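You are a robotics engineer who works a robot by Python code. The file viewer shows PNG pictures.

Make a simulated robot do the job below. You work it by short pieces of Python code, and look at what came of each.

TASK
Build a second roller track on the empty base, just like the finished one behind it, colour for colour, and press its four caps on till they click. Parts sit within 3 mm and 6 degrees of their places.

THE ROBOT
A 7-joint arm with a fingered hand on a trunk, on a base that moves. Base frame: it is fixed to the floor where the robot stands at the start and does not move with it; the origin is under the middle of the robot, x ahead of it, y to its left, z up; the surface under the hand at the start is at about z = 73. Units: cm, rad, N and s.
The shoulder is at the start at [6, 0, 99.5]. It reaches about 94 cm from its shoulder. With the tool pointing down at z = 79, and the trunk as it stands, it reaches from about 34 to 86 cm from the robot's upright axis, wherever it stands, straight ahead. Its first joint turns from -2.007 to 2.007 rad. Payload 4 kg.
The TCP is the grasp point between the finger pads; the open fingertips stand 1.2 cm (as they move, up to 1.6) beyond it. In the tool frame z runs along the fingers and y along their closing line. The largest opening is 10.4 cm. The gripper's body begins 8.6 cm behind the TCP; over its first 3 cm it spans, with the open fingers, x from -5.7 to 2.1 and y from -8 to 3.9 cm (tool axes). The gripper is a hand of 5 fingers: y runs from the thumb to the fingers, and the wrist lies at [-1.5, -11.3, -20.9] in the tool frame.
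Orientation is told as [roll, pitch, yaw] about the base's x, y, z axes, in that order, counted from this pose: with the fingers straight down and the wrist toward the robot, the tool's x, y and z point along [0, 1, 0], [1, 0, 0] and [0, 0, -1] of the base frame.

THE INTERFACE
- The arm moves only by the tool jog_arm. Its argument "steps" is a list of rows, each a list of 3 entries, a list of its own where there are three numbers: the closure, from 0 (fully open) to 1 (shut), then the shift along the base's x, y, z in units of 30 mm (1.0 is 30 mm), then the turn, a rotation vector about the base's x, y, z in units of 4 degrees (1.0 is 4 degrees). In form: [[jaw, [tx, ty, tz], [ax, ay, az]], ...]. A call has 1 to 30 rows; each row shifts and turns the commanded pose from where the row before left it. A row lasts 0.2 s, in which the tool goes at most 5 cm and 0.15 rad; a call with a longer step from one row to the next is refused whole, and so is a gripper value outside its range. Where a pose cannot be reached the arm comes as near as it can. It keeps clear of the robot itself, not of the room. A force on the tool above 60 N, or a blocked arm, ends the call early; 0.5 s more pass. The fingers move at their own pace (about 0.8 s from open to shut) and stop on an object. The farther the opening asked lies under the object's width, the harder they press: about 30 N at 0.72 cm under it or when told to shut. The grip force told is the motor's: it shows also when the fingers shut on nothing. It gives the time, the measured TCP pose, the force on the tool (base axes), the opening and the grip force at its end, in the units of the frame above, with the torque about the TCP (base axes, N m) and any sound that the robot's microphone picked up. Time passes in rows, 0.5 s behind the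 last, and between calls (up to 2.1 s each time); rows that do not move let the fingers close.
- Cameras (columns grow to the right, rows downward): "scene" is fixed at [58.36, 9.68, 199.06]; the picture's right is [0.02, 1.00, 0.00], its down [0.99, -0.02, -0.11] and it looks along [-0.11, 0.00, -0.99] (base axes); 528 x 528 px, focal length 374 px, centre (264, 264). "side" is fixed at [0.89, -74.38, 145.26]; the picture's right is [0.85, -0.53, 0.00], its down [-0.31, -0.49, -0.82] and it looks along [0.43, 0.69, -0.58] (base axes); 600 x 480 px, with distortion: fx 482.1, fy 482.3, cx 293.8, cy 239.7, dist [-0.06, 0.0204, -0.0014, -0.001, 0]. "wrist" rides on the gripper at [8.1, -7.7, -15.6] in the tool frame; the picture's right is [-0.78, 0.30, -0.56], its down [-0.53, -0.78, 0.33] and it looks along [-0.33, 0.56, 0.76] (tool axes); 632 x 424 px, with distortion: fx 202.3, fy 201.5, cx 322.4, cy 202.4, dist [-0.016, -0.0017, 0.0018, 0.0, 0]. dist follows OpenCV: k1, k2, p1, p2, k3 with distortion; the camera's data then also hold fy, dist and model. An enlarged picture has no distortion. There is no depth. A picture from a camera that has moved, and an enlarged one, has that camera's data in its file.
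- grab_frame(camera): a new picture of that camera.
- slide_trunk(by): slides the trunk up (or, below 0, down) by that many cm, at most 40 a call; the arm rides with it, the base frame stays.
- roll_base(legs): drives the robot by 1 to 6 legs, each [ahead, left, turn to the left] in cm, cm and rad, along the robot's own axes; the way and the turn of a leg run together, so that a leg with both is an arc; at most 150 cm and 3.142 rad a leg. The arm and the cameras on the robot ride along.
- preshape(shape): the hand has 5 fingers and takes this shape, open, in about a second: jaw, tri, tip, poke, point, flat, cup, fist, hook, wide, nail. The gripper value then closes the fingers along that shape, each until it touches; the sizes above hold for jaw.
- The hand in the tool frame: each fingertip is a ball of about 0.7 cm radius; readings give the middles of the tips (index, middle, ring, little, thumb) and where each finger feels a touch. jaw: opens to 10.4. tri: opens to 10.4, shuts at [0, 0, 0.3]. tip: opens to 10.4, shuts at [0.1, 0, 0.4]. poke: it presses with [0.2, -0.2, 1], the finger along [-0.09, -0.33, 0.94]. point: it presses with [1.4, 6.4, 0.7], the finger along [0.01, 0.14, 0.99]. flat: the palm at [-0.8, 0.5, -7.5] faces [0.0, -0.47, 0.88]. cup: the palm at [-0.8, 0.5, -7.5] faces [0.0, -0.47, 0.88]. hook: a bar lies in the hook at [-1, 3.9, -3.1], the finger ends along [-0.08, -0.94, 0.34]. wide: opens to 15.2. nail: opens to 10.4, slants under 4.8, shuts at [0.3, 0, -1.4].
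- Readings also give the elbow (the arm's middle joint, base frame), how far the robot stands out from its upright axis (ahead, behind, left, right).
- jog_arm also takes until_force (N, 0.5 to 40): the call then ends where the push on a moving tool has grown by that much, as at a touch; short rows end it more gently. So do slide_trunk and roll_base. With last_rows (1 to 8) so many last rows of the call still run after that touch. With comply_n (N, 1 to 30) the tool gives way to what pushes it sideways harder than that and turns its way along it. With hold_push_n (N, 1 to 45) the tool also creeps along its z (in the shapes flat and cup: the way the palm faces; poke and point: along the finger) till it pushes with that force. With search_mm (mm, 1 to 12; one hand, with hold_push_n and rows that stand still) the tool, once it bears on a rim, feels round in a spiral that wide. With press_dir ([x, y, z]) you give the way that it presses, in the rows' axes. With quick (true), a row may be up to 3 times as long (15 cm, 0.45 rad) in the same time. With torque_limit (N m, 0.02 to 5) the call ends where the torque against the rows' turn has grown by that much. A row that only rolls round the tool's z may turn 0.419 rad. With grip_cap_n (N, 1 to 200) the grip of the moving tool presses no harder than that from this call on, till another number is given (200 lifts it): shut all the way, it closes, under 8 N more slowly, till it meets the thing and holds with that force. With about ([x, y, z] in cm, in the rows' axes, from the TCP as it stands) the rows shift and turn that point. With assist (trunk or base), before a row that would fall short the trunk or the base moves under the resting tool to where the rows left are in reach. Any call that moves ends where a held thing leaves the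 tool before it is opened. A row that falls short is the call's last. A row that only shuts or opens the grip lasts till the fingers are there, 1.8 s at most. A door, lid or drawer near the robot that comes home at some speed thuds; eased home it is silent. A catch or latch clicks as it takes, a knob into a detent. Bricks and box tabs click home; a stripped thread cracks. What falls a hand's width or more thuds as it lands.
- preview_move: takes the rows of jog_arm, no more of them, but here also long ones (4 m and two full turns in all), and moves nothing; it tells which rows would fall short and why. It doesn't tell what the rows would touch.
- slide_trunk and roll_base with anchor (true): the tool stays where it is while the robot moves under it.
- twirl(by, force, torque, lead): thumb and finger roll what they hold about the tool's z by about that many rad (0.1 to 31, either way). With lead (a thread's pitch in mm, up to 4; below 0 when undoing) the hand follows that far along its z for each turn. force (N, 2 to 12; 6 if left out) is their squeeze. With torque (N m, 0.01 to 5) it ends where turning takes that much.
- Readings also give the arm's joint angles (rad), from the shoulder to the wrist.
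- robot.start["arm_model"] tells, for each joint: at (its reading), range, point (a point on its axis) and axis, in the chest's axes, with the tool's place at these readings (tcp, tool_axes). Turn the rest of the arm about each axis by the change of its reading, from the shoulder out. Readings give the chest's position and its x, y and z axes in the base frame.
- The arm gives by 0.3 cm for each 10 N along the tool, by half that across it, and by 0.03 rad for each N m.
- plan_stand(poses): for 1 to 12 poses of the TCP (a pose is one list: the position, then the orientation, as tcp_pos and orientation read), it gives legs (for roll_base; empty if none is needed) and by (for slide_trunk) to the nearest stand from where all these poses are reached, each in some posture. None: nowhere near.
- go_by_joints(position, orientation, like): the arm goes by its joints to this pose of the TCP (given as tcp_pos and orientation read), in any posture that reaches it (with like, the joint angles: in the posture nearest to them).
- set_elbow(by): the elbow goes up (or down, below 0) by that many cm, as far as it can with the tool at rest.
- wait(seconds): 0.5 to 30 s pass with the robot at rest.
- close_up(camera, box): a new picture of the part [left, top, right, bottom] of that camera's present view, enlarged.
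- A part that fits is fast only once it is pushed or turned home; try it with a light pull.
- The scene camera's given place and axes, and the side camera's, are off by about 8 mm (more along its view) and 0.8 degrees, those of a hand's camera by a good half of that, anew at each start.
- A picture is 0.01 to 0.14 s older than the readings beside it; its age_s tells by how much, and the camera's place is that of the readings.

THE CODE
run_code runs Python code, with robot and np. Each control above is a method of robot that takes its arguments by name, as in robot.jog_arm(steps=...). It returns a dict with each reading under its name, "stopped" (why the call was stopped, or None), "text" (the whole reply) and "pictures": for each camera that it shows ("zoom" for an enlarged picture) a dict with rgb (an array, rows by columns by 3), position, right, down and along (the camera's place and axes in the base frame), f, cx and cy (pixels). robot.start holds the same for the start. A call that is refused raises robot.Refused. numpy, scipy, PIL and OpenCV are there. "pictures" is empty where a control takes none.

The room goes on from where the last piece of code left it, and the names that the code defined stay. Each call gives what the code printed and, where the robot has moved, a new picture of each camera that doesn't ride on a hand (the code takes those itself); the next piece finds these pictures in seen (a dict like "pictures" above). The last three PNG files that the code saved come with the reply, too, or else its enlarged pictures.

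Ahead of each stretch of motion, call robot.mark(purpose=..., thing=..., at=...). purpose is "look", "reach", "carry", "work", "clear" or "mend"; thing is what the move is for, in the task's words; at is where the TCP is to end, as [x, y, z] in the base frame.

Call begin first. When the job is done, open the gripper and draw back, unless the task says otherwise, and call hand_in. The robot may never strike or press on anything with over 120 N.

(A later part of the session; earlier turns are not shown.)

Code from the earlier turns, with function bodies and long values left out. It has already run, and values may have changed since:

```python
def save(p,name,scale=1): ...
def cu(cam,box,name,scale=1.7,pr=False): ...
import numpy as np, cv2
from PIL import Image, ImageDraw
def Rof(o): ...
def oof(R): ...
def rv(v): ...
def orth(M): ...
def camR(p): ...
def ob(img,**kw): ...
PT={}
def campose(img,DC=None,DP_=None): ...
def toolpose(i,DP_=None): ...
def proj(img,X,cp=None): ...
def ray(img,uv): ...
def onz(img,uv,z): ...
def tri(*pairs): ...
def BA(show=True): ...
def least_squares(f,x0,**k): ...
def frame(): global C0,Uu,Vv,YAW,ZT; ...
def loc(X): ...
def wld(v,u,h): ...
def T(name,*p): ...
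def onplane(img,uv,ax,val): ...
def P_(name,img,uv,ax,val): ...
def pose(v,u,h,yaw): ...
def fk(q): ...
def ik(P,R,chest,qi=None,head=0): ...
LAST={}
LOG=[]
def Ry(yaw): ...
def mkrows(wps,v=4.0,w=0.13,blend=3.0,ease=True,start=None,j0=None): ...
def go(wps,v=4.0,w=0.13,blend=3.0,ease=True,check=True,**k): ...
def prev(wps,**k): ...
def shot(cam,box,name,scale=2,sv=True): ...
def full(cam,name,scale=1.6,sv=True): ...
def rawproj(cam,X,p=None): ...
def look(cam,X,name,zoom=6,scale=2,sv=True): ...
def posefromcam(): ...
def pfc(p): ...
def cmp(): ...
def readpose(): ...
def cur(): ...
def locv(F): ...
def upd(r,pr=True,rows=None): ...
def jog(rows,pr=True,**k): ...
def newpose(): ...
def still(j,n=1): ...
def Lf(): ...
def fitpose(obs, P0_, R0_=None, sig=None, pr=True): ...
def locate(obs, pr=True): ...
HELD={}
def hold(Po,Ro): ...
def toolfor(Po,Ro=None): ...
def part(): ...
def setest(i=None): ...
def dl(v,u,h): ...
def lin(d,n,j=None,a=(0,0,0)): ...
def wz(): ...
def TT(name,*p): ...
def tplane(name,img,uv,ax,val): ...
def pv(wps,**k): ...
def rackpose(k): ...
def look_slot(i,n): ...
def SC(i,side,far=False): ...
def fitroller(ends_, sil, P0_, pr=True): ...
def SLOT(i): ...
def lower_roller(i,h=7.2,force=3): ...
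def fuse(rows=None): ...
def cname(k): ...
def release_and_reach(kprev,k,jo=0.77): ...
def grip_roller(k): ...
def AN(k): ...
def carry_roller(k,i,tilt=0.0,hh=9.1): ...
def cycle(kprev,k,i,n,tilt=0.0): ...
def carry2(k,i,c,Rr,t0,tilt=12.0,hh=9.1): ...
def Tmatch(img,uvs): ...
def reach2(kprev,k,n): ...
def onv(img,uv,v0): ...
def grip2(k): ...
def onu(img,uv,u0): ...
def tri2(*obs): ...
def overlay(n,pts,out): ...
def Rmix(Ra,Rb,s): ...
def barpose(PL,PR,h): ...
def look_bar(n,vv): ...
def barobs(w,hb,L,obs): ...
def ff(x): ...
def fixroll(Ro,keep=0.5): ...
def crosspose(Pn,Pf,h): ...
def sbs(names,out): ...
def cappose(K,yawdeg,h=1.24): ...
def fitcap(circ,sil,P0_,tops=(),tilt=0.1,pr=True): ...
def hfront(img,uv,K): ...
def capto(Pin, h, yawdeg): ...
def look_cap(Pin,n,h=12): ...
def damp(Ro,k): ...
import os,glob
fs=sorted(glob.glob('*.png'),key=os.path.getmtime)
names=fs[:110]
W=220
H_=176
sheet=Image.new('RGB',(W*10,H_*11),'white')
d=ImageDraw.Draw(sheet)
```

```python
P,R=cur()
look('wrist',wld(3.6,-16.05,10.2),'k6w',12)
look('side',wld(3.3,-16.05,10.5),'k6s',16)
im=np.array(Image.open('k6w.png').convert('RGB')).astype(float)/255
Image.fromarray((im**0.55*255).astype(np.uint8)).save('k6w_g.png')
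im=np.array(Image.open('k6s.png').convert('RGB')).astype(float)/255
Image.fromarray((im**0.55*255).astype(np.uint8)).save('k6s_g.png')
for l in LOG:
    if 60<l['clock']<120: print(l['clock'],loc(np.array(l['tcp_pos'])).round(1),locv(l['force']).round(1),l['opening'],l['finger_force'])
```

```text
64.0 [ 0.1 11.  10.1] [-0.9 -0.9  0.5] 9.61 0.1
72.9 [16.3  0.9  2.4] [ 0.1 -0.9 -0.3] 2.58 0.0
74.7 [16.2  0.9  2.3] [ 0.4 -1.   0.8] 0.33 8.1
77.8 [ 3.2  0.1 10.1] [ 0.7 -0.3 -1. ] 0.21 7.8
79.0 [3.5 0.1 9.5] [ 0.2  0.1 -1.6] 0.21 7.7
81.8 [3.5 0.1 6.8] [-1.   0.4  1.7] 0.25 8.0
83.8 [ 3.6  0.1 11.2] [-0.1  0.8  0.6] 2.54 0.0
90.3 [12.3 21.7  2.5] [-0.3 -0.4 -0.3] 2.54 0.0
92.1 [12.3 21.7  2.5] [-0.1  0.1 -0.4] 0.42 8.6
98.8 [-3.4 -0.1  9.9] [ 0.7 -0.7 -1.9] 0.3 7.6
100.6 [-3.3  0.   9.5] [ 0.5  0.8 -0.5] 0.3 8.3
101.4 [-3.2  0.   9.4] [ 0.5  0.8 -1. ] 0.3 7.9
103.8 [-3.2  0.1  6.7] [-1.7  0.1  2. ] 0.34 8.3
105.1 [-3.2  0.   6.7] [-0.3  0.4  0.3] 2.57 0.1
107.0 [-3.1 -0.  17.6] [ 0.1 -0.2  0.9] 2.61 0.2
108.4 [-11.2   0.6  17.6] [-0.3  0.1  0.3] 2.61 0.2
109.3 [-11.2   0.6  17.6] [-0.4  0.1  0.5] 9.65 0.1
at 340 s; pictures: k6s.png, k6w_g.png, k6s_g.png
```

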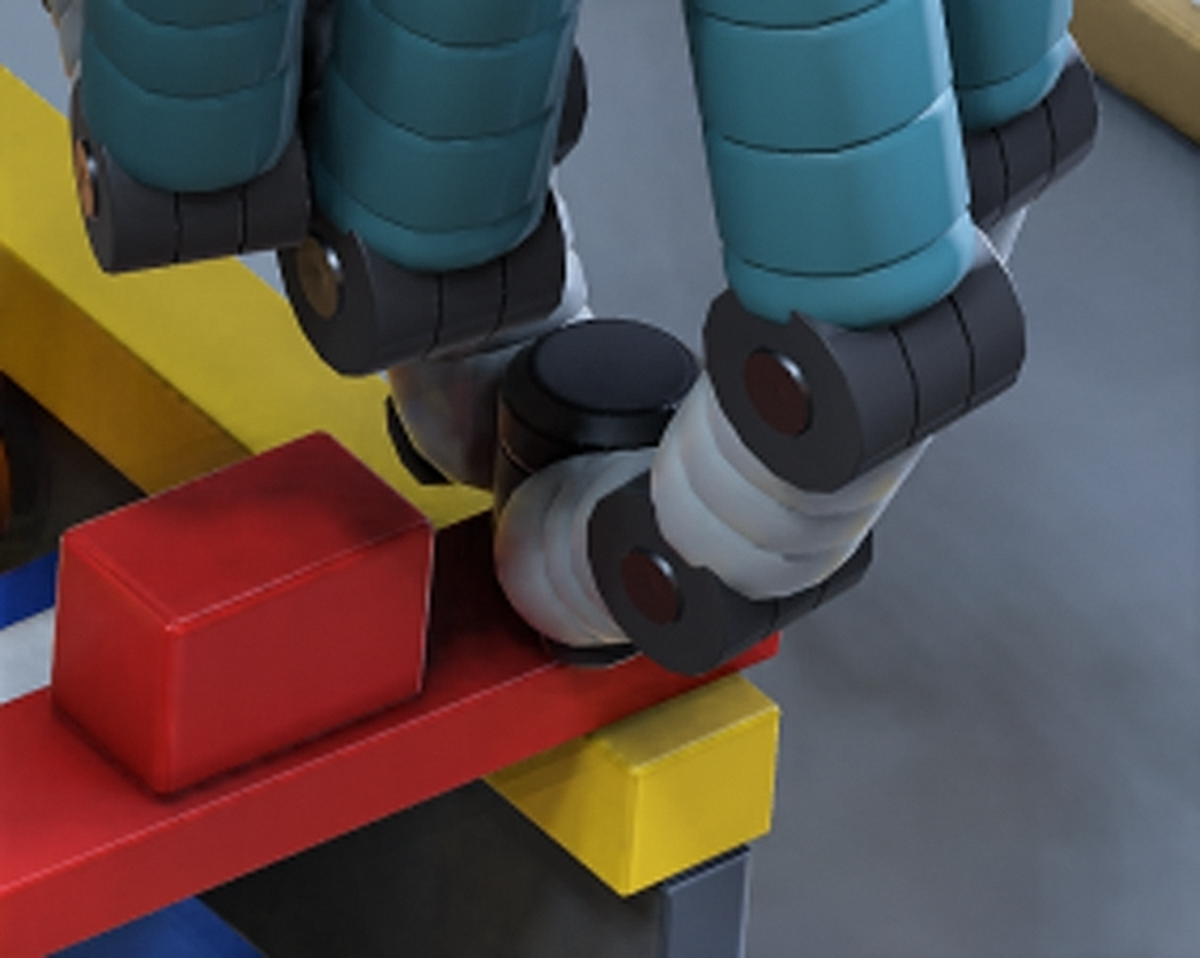

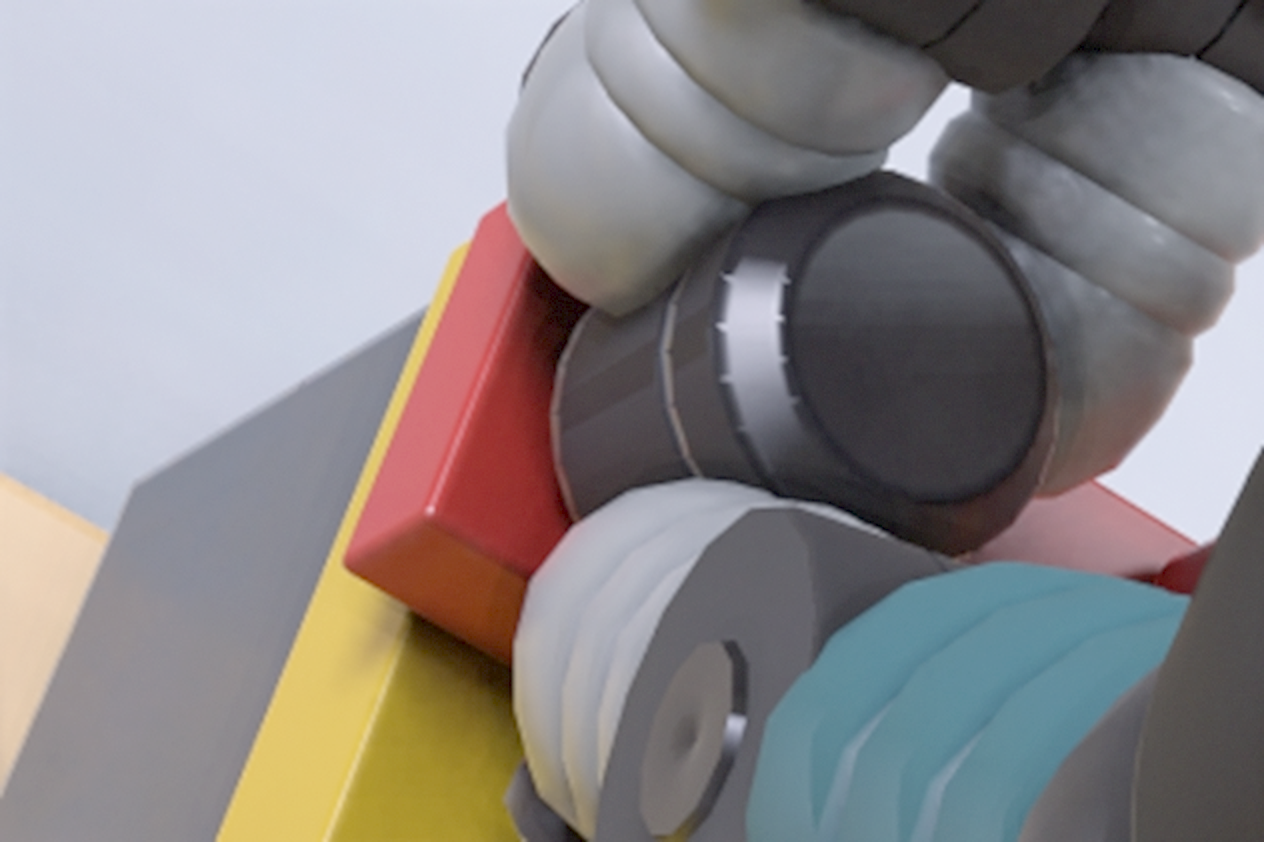

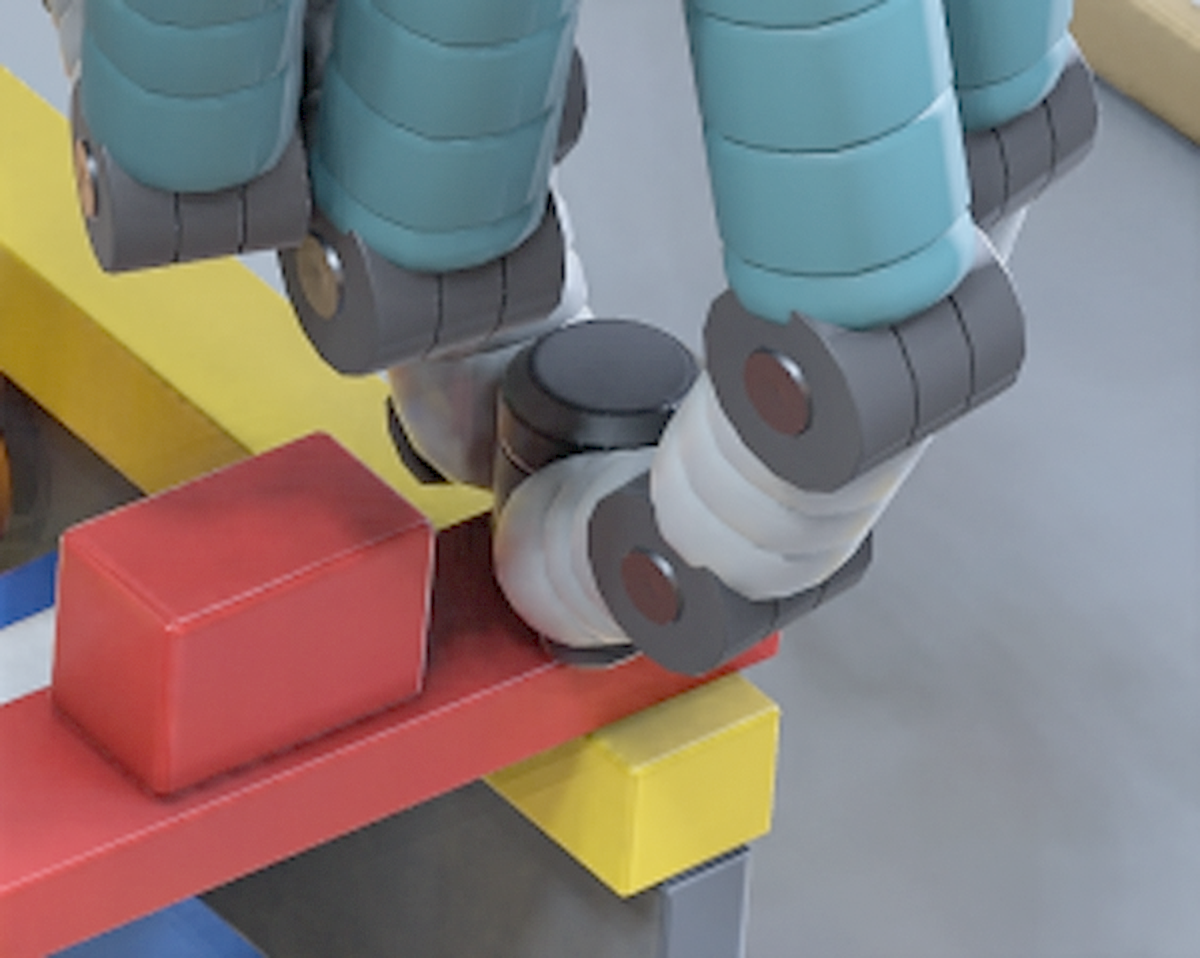

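```python
robot.mark(purpose='mend',thing='cap on the far right pin',at=wld(3.28,-16.05,11.75).tolist())
rows=lin(dl(0,0,0.40),5,1.0)+still(0.80,1)+lin(dl(0,0,0.55),2,0.80)
jog(rows)
look('side',wld(0,14.5,12),'k7l',8)
look('wrist',wld(3.6,-16.05,10.5),'k7w',9)
look('side',wld(1.5,-16.05,10.0),'k7s',10)
print(LAST['fingertips'])
```

```text
t 342.6 loc [  3.25 -15.97  11.78] read [  3.18 -16.04  11.69] ori [ 0.016 -0.041 -1.571] F [-0.2 -1.  -0.1] Tq [ 0.03 -0.    0.  ] open 2.15 gf 0.1 stop None
[[0.87, 1.7, 0.36], [-0.7, 1.82, 0.34], [-2.52, -0.68, -5.65], [-3.73, -0.82, -6.13], [0.04, -1.84, 0.27]]
at 343 s; pictures: scene, side, k7l.png, k7w.png, k7s.png
```

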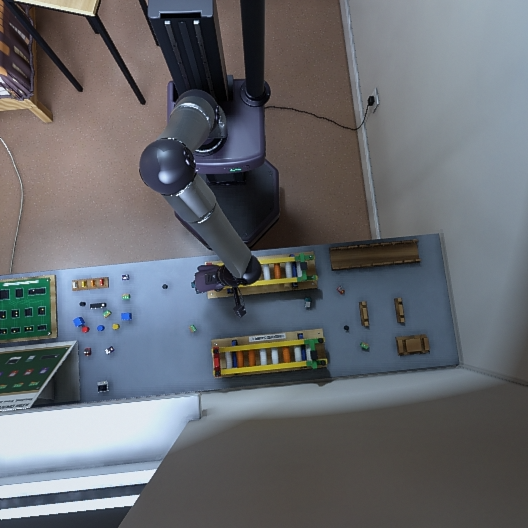

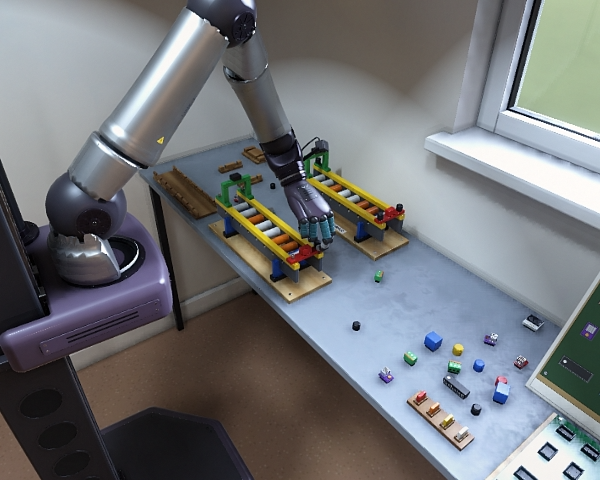

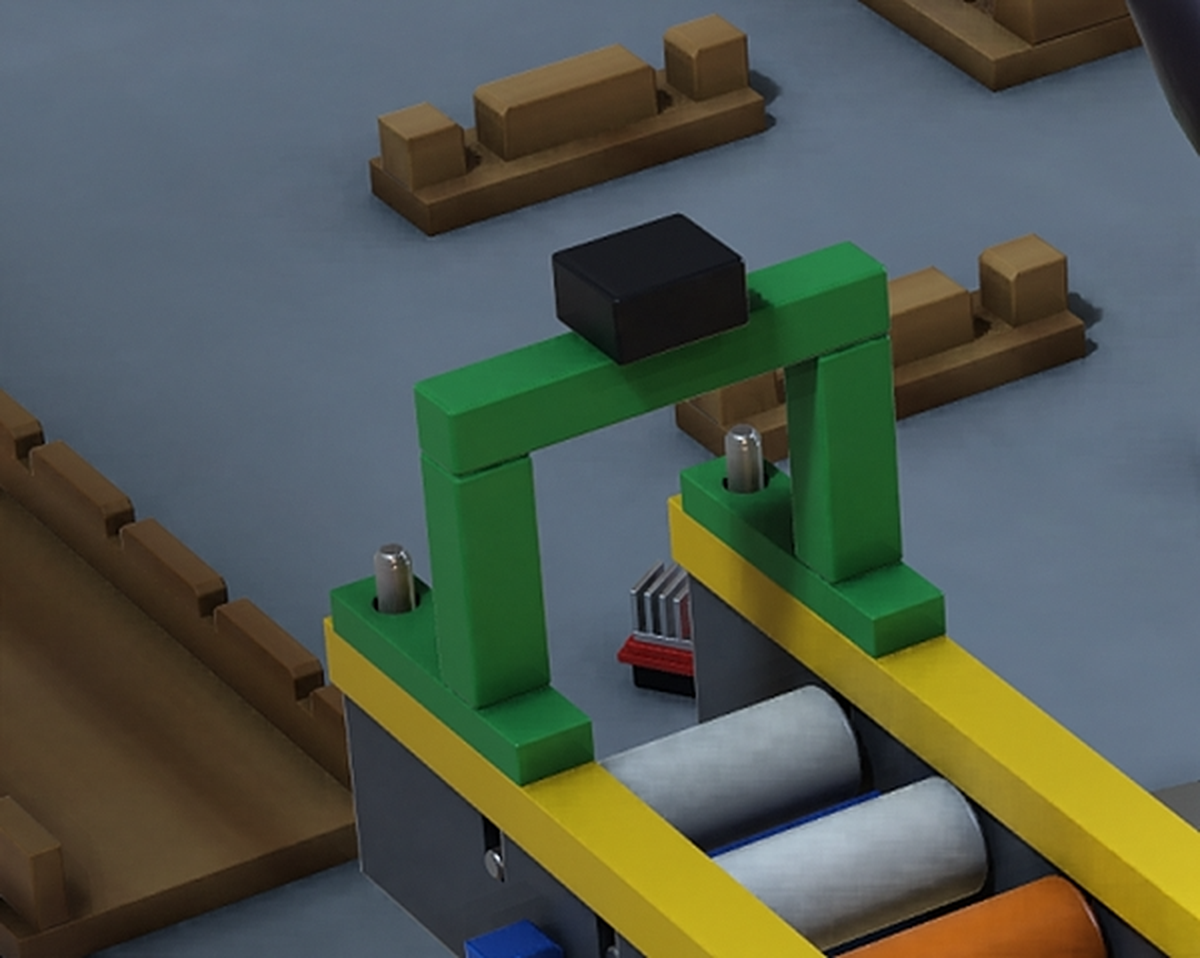

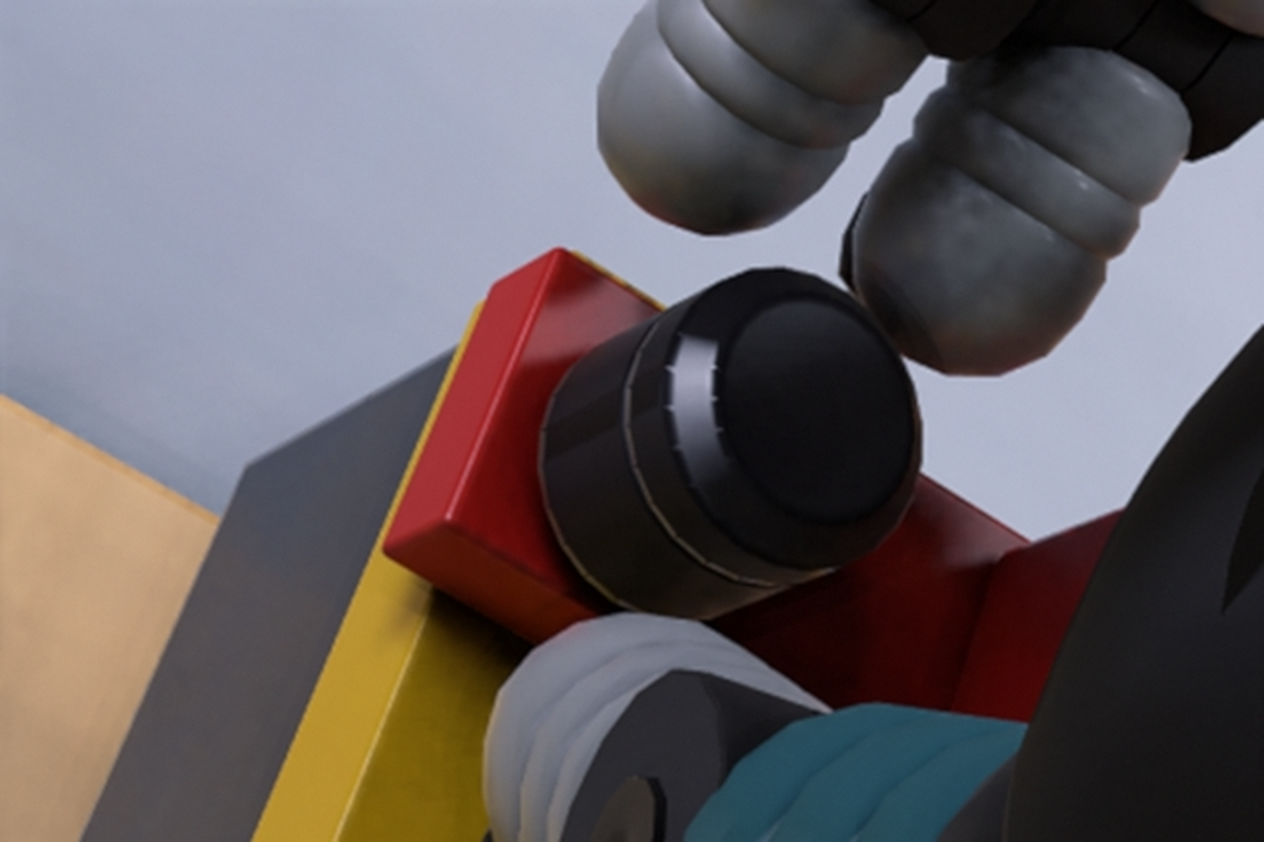

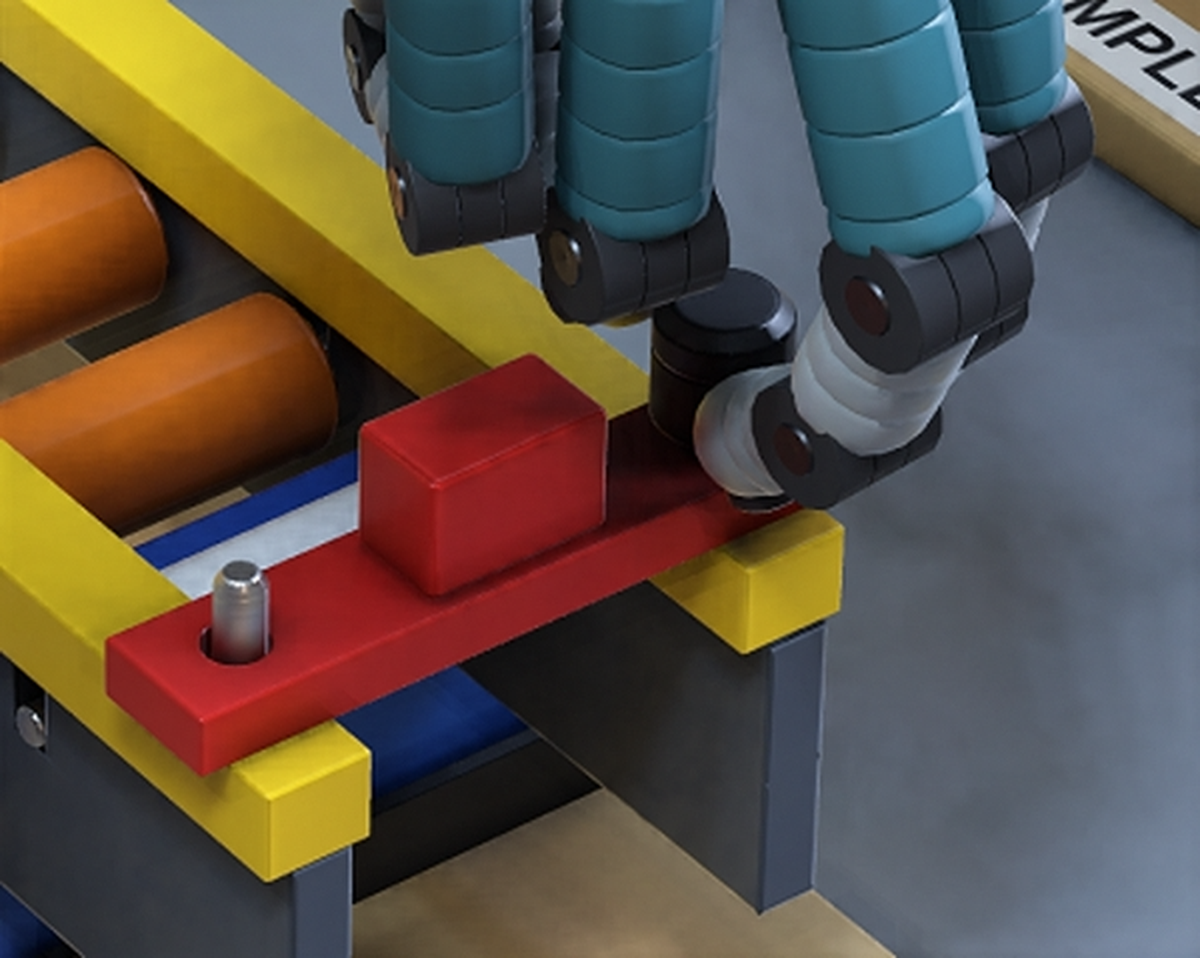

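```python
look('side',wld(3.3,-16.05,10.8),'k7t',20)
print('near pin top',loc(onu('k7s',(240,569),-16.06)).round(2))
print('cap top on u',loc(onu('k7s',(727,298),-16.06)).round(2),'on v',loc(onv('k7s',(727,298),3.25)).round(2))
print('knob corners',[loc(onu('k7s',p,u)).round(2) for p,u in [((435,486),-16.75),((605,410),-16.75),((527,354),-15.35),((361,425),-15.35)]])
print('plate corner',loc(onu('k7s',(203,718),-17.0)).round(2),loc(onu('k7s',(107,638),-15.1)).round(2))
print('tri top',loc(tri2(('k7s',(727,298)),('k7w',(815,410)))).round(2))
for nm,uv in [('plate c1',(560,250)),('plate c2',(450,521))]: print(nm,loc(onz('k7w',uv,ZT+9.97)).round(2))
for h in (9.97,10.1,10.2,10.3): print(h,[loc(onz('k7w',uv,ZT+h)).round(2) for uv in [(540,460),(560,540),(610,602),(570,370)]])
```

```text
near pin top [-51.43 -22.43 -61.87]
cap top on u [-44.84 -22.92 -61.12] on v [-44.85 -22.94 -61.1 ]
knob corners [array([-49.42, -23.27, -61.27]), array([-47.12, -23.45, -61.26]), array([-46.99, -22.05, -61.34]), array([-49.25, -21.88, -61.32])]
plate corner [-52.68 -23.28 -62.74] [-52.42 -21.39 -62.91]
[  3.24 -15.97  11.76] res [[-7.0, -0.0], [-1.0, -2.0]]
tri top [  3.24 -15.97  11.76]
plate c1 [  4.18 -17.     9.97]
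plate c2 [  4.19 -15.25   9.97]
9.97 [array([  3.84, -15.83,   9.97]), array([  3.56, -15.48,   9.97]), array([  3.16, -15.31,   9.97]), array([  3.86, -16.39,   9.97])]
10.1 [array([  3.89, -15.76,  10.1 ]), array([  3.61, -15.42,  10.1 ]), array([  3.22, -15.25,  10.1 ]), array([  3.91, -16.32,  10.1 ])]
10.2 [array([  3.93, -15.71,  10.2 ]), array([  3.66, -15.37,  10.2 ]), array([  3.26, -15.2 ,  10.2 ]), array([  3.95, -16.27,  10.2 ])]
10.3 [array([  3.97, -15.66,  10.3 ]), array([  3.7 , -15.32,  10.3 ]), array([  3.3 , -15.15,  10.3 ]), array([  3.99, -16.22,  10.3 ])]
at 343 s; pictures: k7t.png
```

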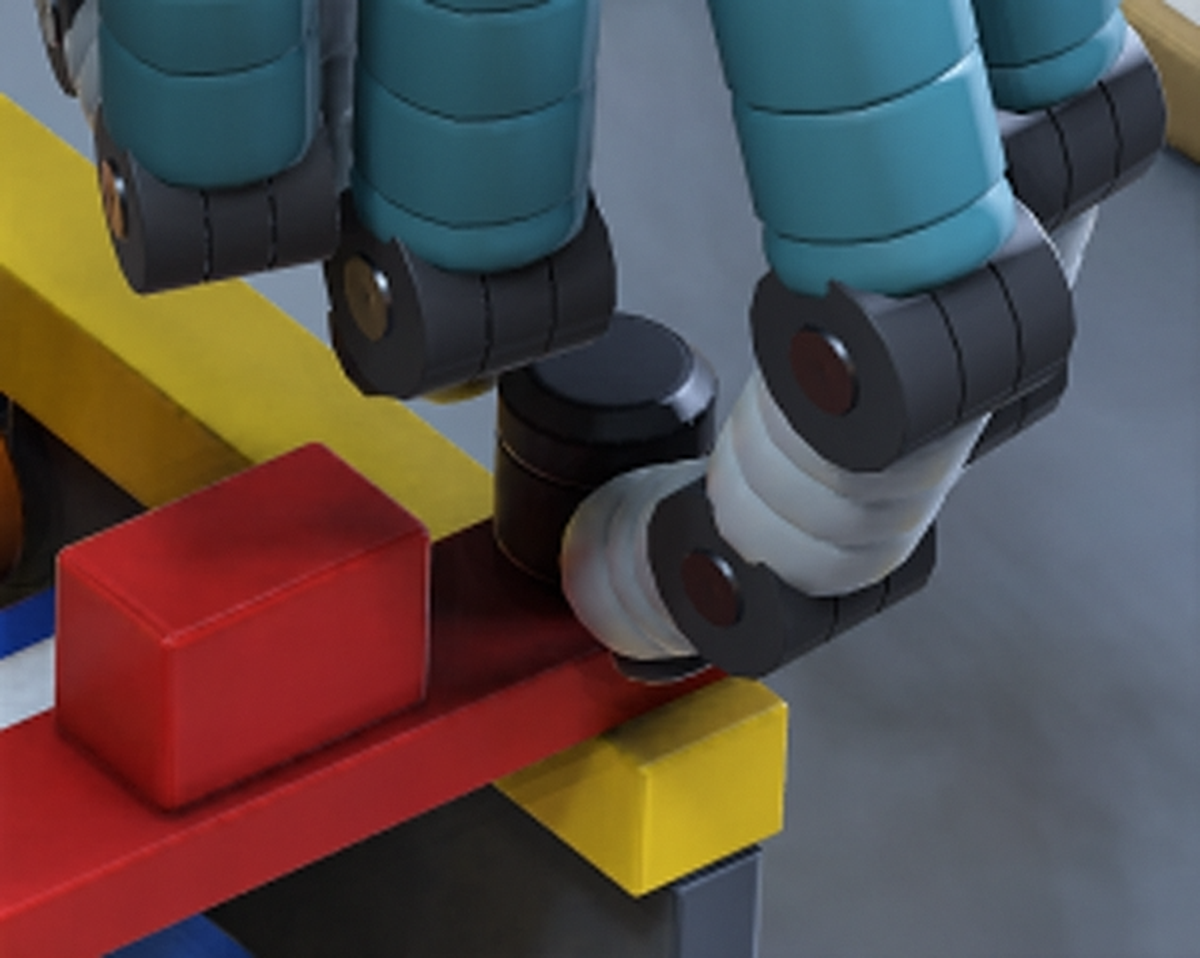

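```python
print(onu('k7s',(240,569),-16.06),onu('k7s',(727,298),-16.03),onv('k7s',(727,298),3.25))
P,R=cur(); print('cap in tool',(R.T@(wld(3.24,-16.0,10.27)-P)).round(2),HELD['t'].round(2))
robot.mark(purpose='work',thing='cap on the far right pin',at=wld(3.25,-16.0,11.45).tolist())
rows=still(1.0,2)+lin(dl(0,0,-0.28),4,1.0)+still(1.0,3)
jog(rows,grip_cap_n=12)
print(LAST['text'])
look('side',wld(0,14.5,12),'k8l',8)
look('wrist',wld(3.6,-16.05,10.5),'k8w',9)
look('side',wld(3.3,-16.05,10.8),'k8t',20)
```

```text
[ -3.35 -16.06  11.05] [  3.29 -16.03  11.77] [  3.25 -16.08  11.82]
cap in tool [-0.04 -0.03  1.51] [-0.08  0.11  1.08]
t 345.0 loc [  3.27 -15.94  11.48] read [  3.29 -15.9   11.5 ] ori [ 0.016 -0.041 -1.57 ] F [-0.2 -0.5  3.7] Tq [-0.02  0.01  0.  ] open 0.96 gf 11.6 stop None
    mean force: [0.29, -0.25, 3.86] | touch: [[0.54, 0.71, 0.24], [-0.7, 0.7, 0.24], -, -, [0.06, -0.73, 0.19]]
clock: 345.0
tcp_pos: [50.73, -5.46, 84.42]
orientation: [0.017, -0.04, -1.493]
force: [-0.2, -0.5, 3.7]
mean force: [0.29, -0.25, 3.86]
ft_torque: [-0.02, 0.01, 0.0]
opening: 0.96
finger_force: 11.6
shape: tri
fingertips: [[0.89, 1.04, 0.4], [-1.07, 1.0, 0.27], [-2.5, -0.61, -6.53], [-3.75, -0.54, -7.02], [0.02, -1.09, 0.15]]
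touch: [[0.54, 0.71, 0.24], [-0.7, 0.7, 0.24], -, -, [0.06, -0.73, 0.19]]
joint angles: [0.049, 0.771, 0.424, 1.834, 2.023, -1.148, -0.553]
elbow: [31.49, -7.08, 133.07]
joints allow a turn about the tool's z of: [4.538, -5.411]
trunk travel left (down, up): [-65.8, 33.2]
robot x, y, heading: [1.31, -5.78, 0.01]
stands out: [52.6, 27.6, 27.6, 27.6]
chest position: [1.27, -5.69, 107.84]
chest axes: [[1.0, 0.0062, -0.0014], [-0.0062, 1.0, -0.0008], [0.0014, 0.0008, 1.0]]
at 345 s; pictures: scene, side, k8l.png, k8w.png, k8t.png
```

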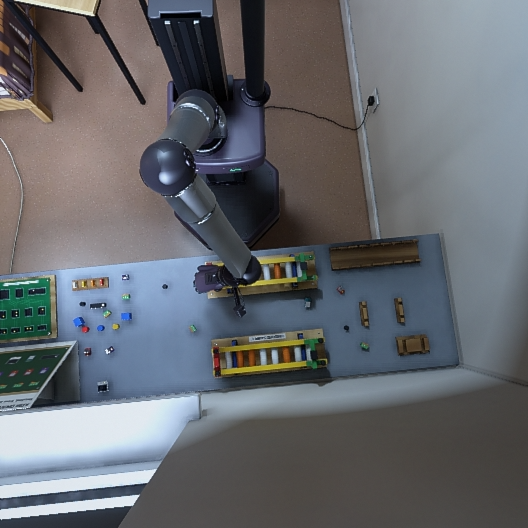

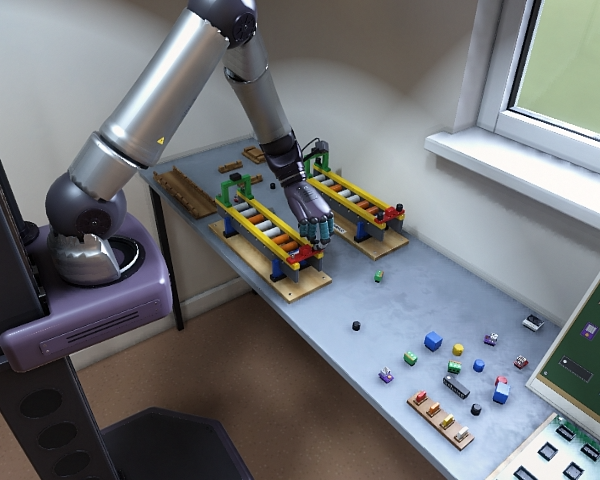

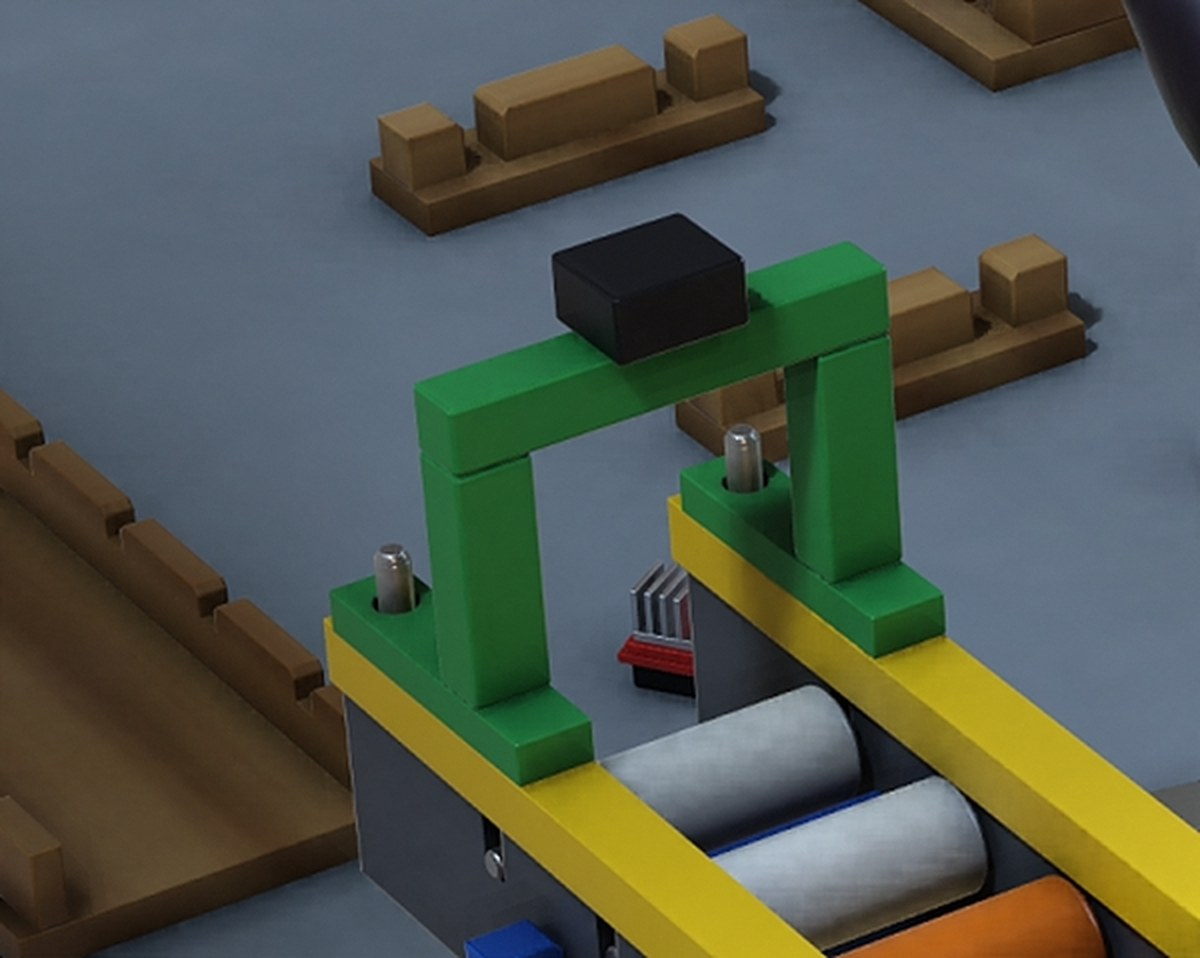

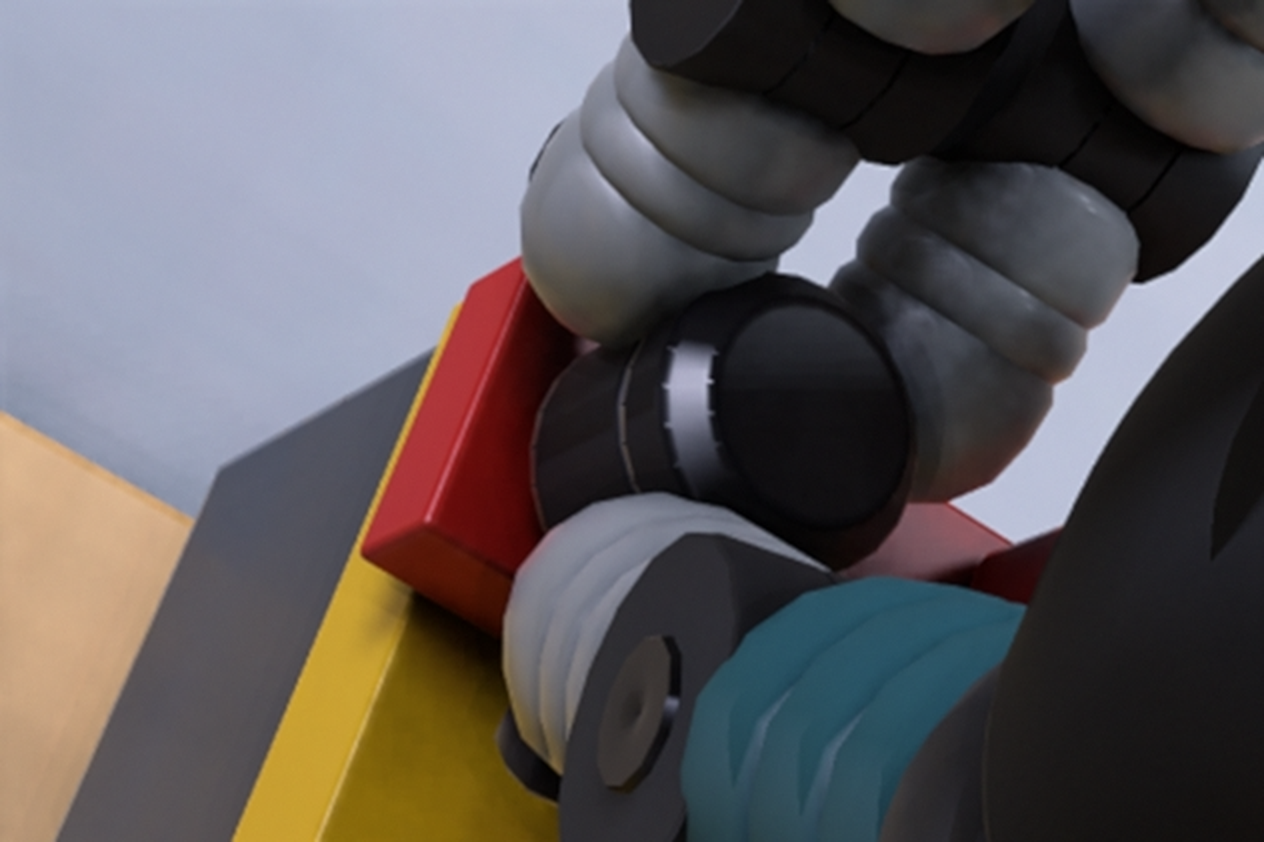

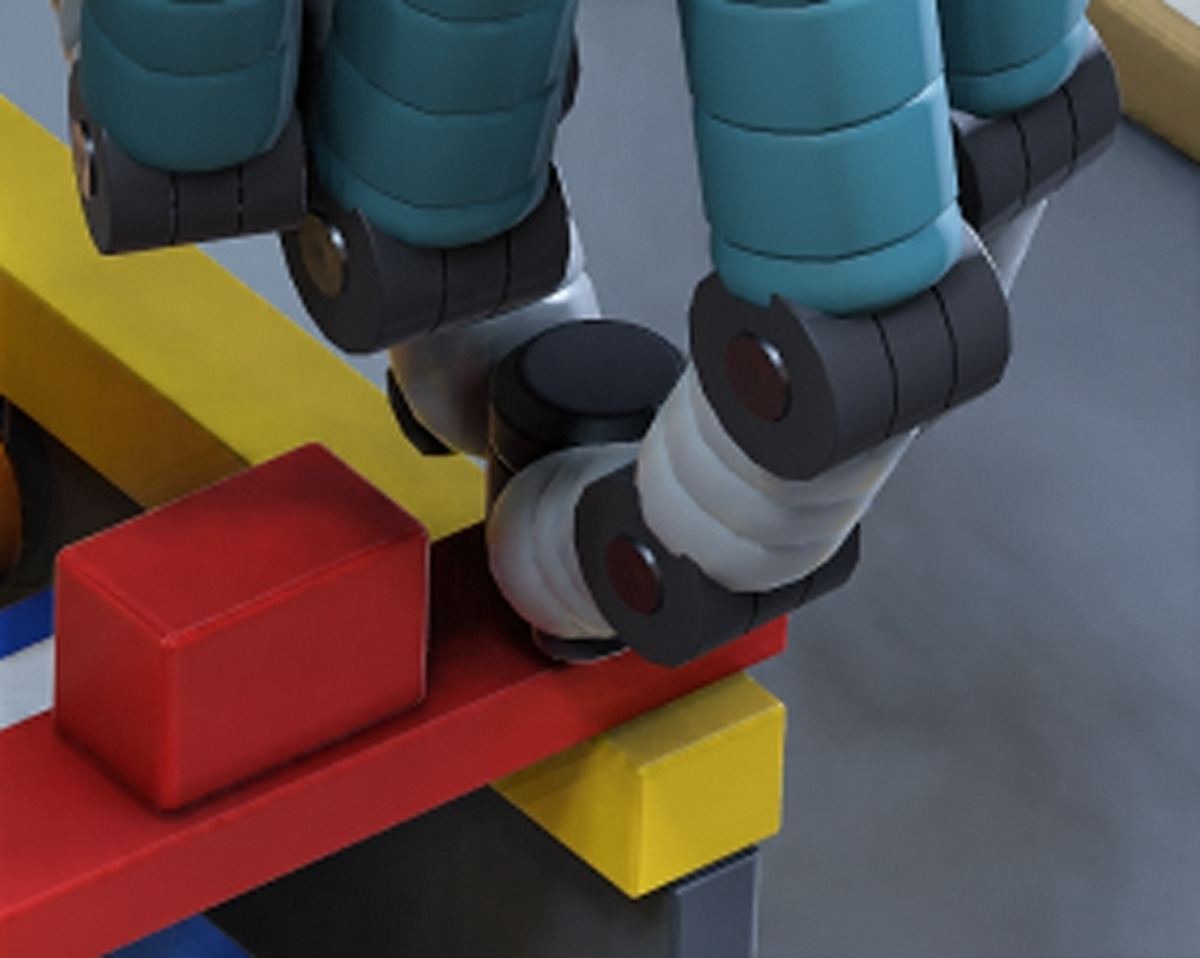

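```python
rows=lin(dl(0,0.03,-0.24),3,1.0)+still(1.0,3)
jog(rows)
print(LAST['fingertips'])
look('side',wld(0,14.5,12),'k9l',8)
look('wrist',wld(3.6,-16.05,10.5),'k9w',9)
look('side',wld(3.3,-16.05,10.8),'k9t',20)
```

```text
t 346.3 loc [  3.26 -15.93  11.27] read [  3.26 -16.07  11.46] ori [ 0.016 -0.041 -1.57 ] F [0.  0.2 4.4] Tq [-0.01  0.   -0.03] open 0.95 gf 12.1 stop None
    mean force: [0.24, 0.68, 4.69] | touch: [[0.48, 0.54, 0.24], [-0.75, 0.7, 0.22], -, -, [0.01, -0.75, 0.2]]
[[0.75, 0.9, 0.31], [-1.07, 1.0, 0.27], [-2.51, -0.37, -6.61], [-3.75, -0.54, -7.02], [0.02, -1.09, 0.15]]
at 346 s; pictures: scene, side, k9l.png, k9w.png, k9t.png
```

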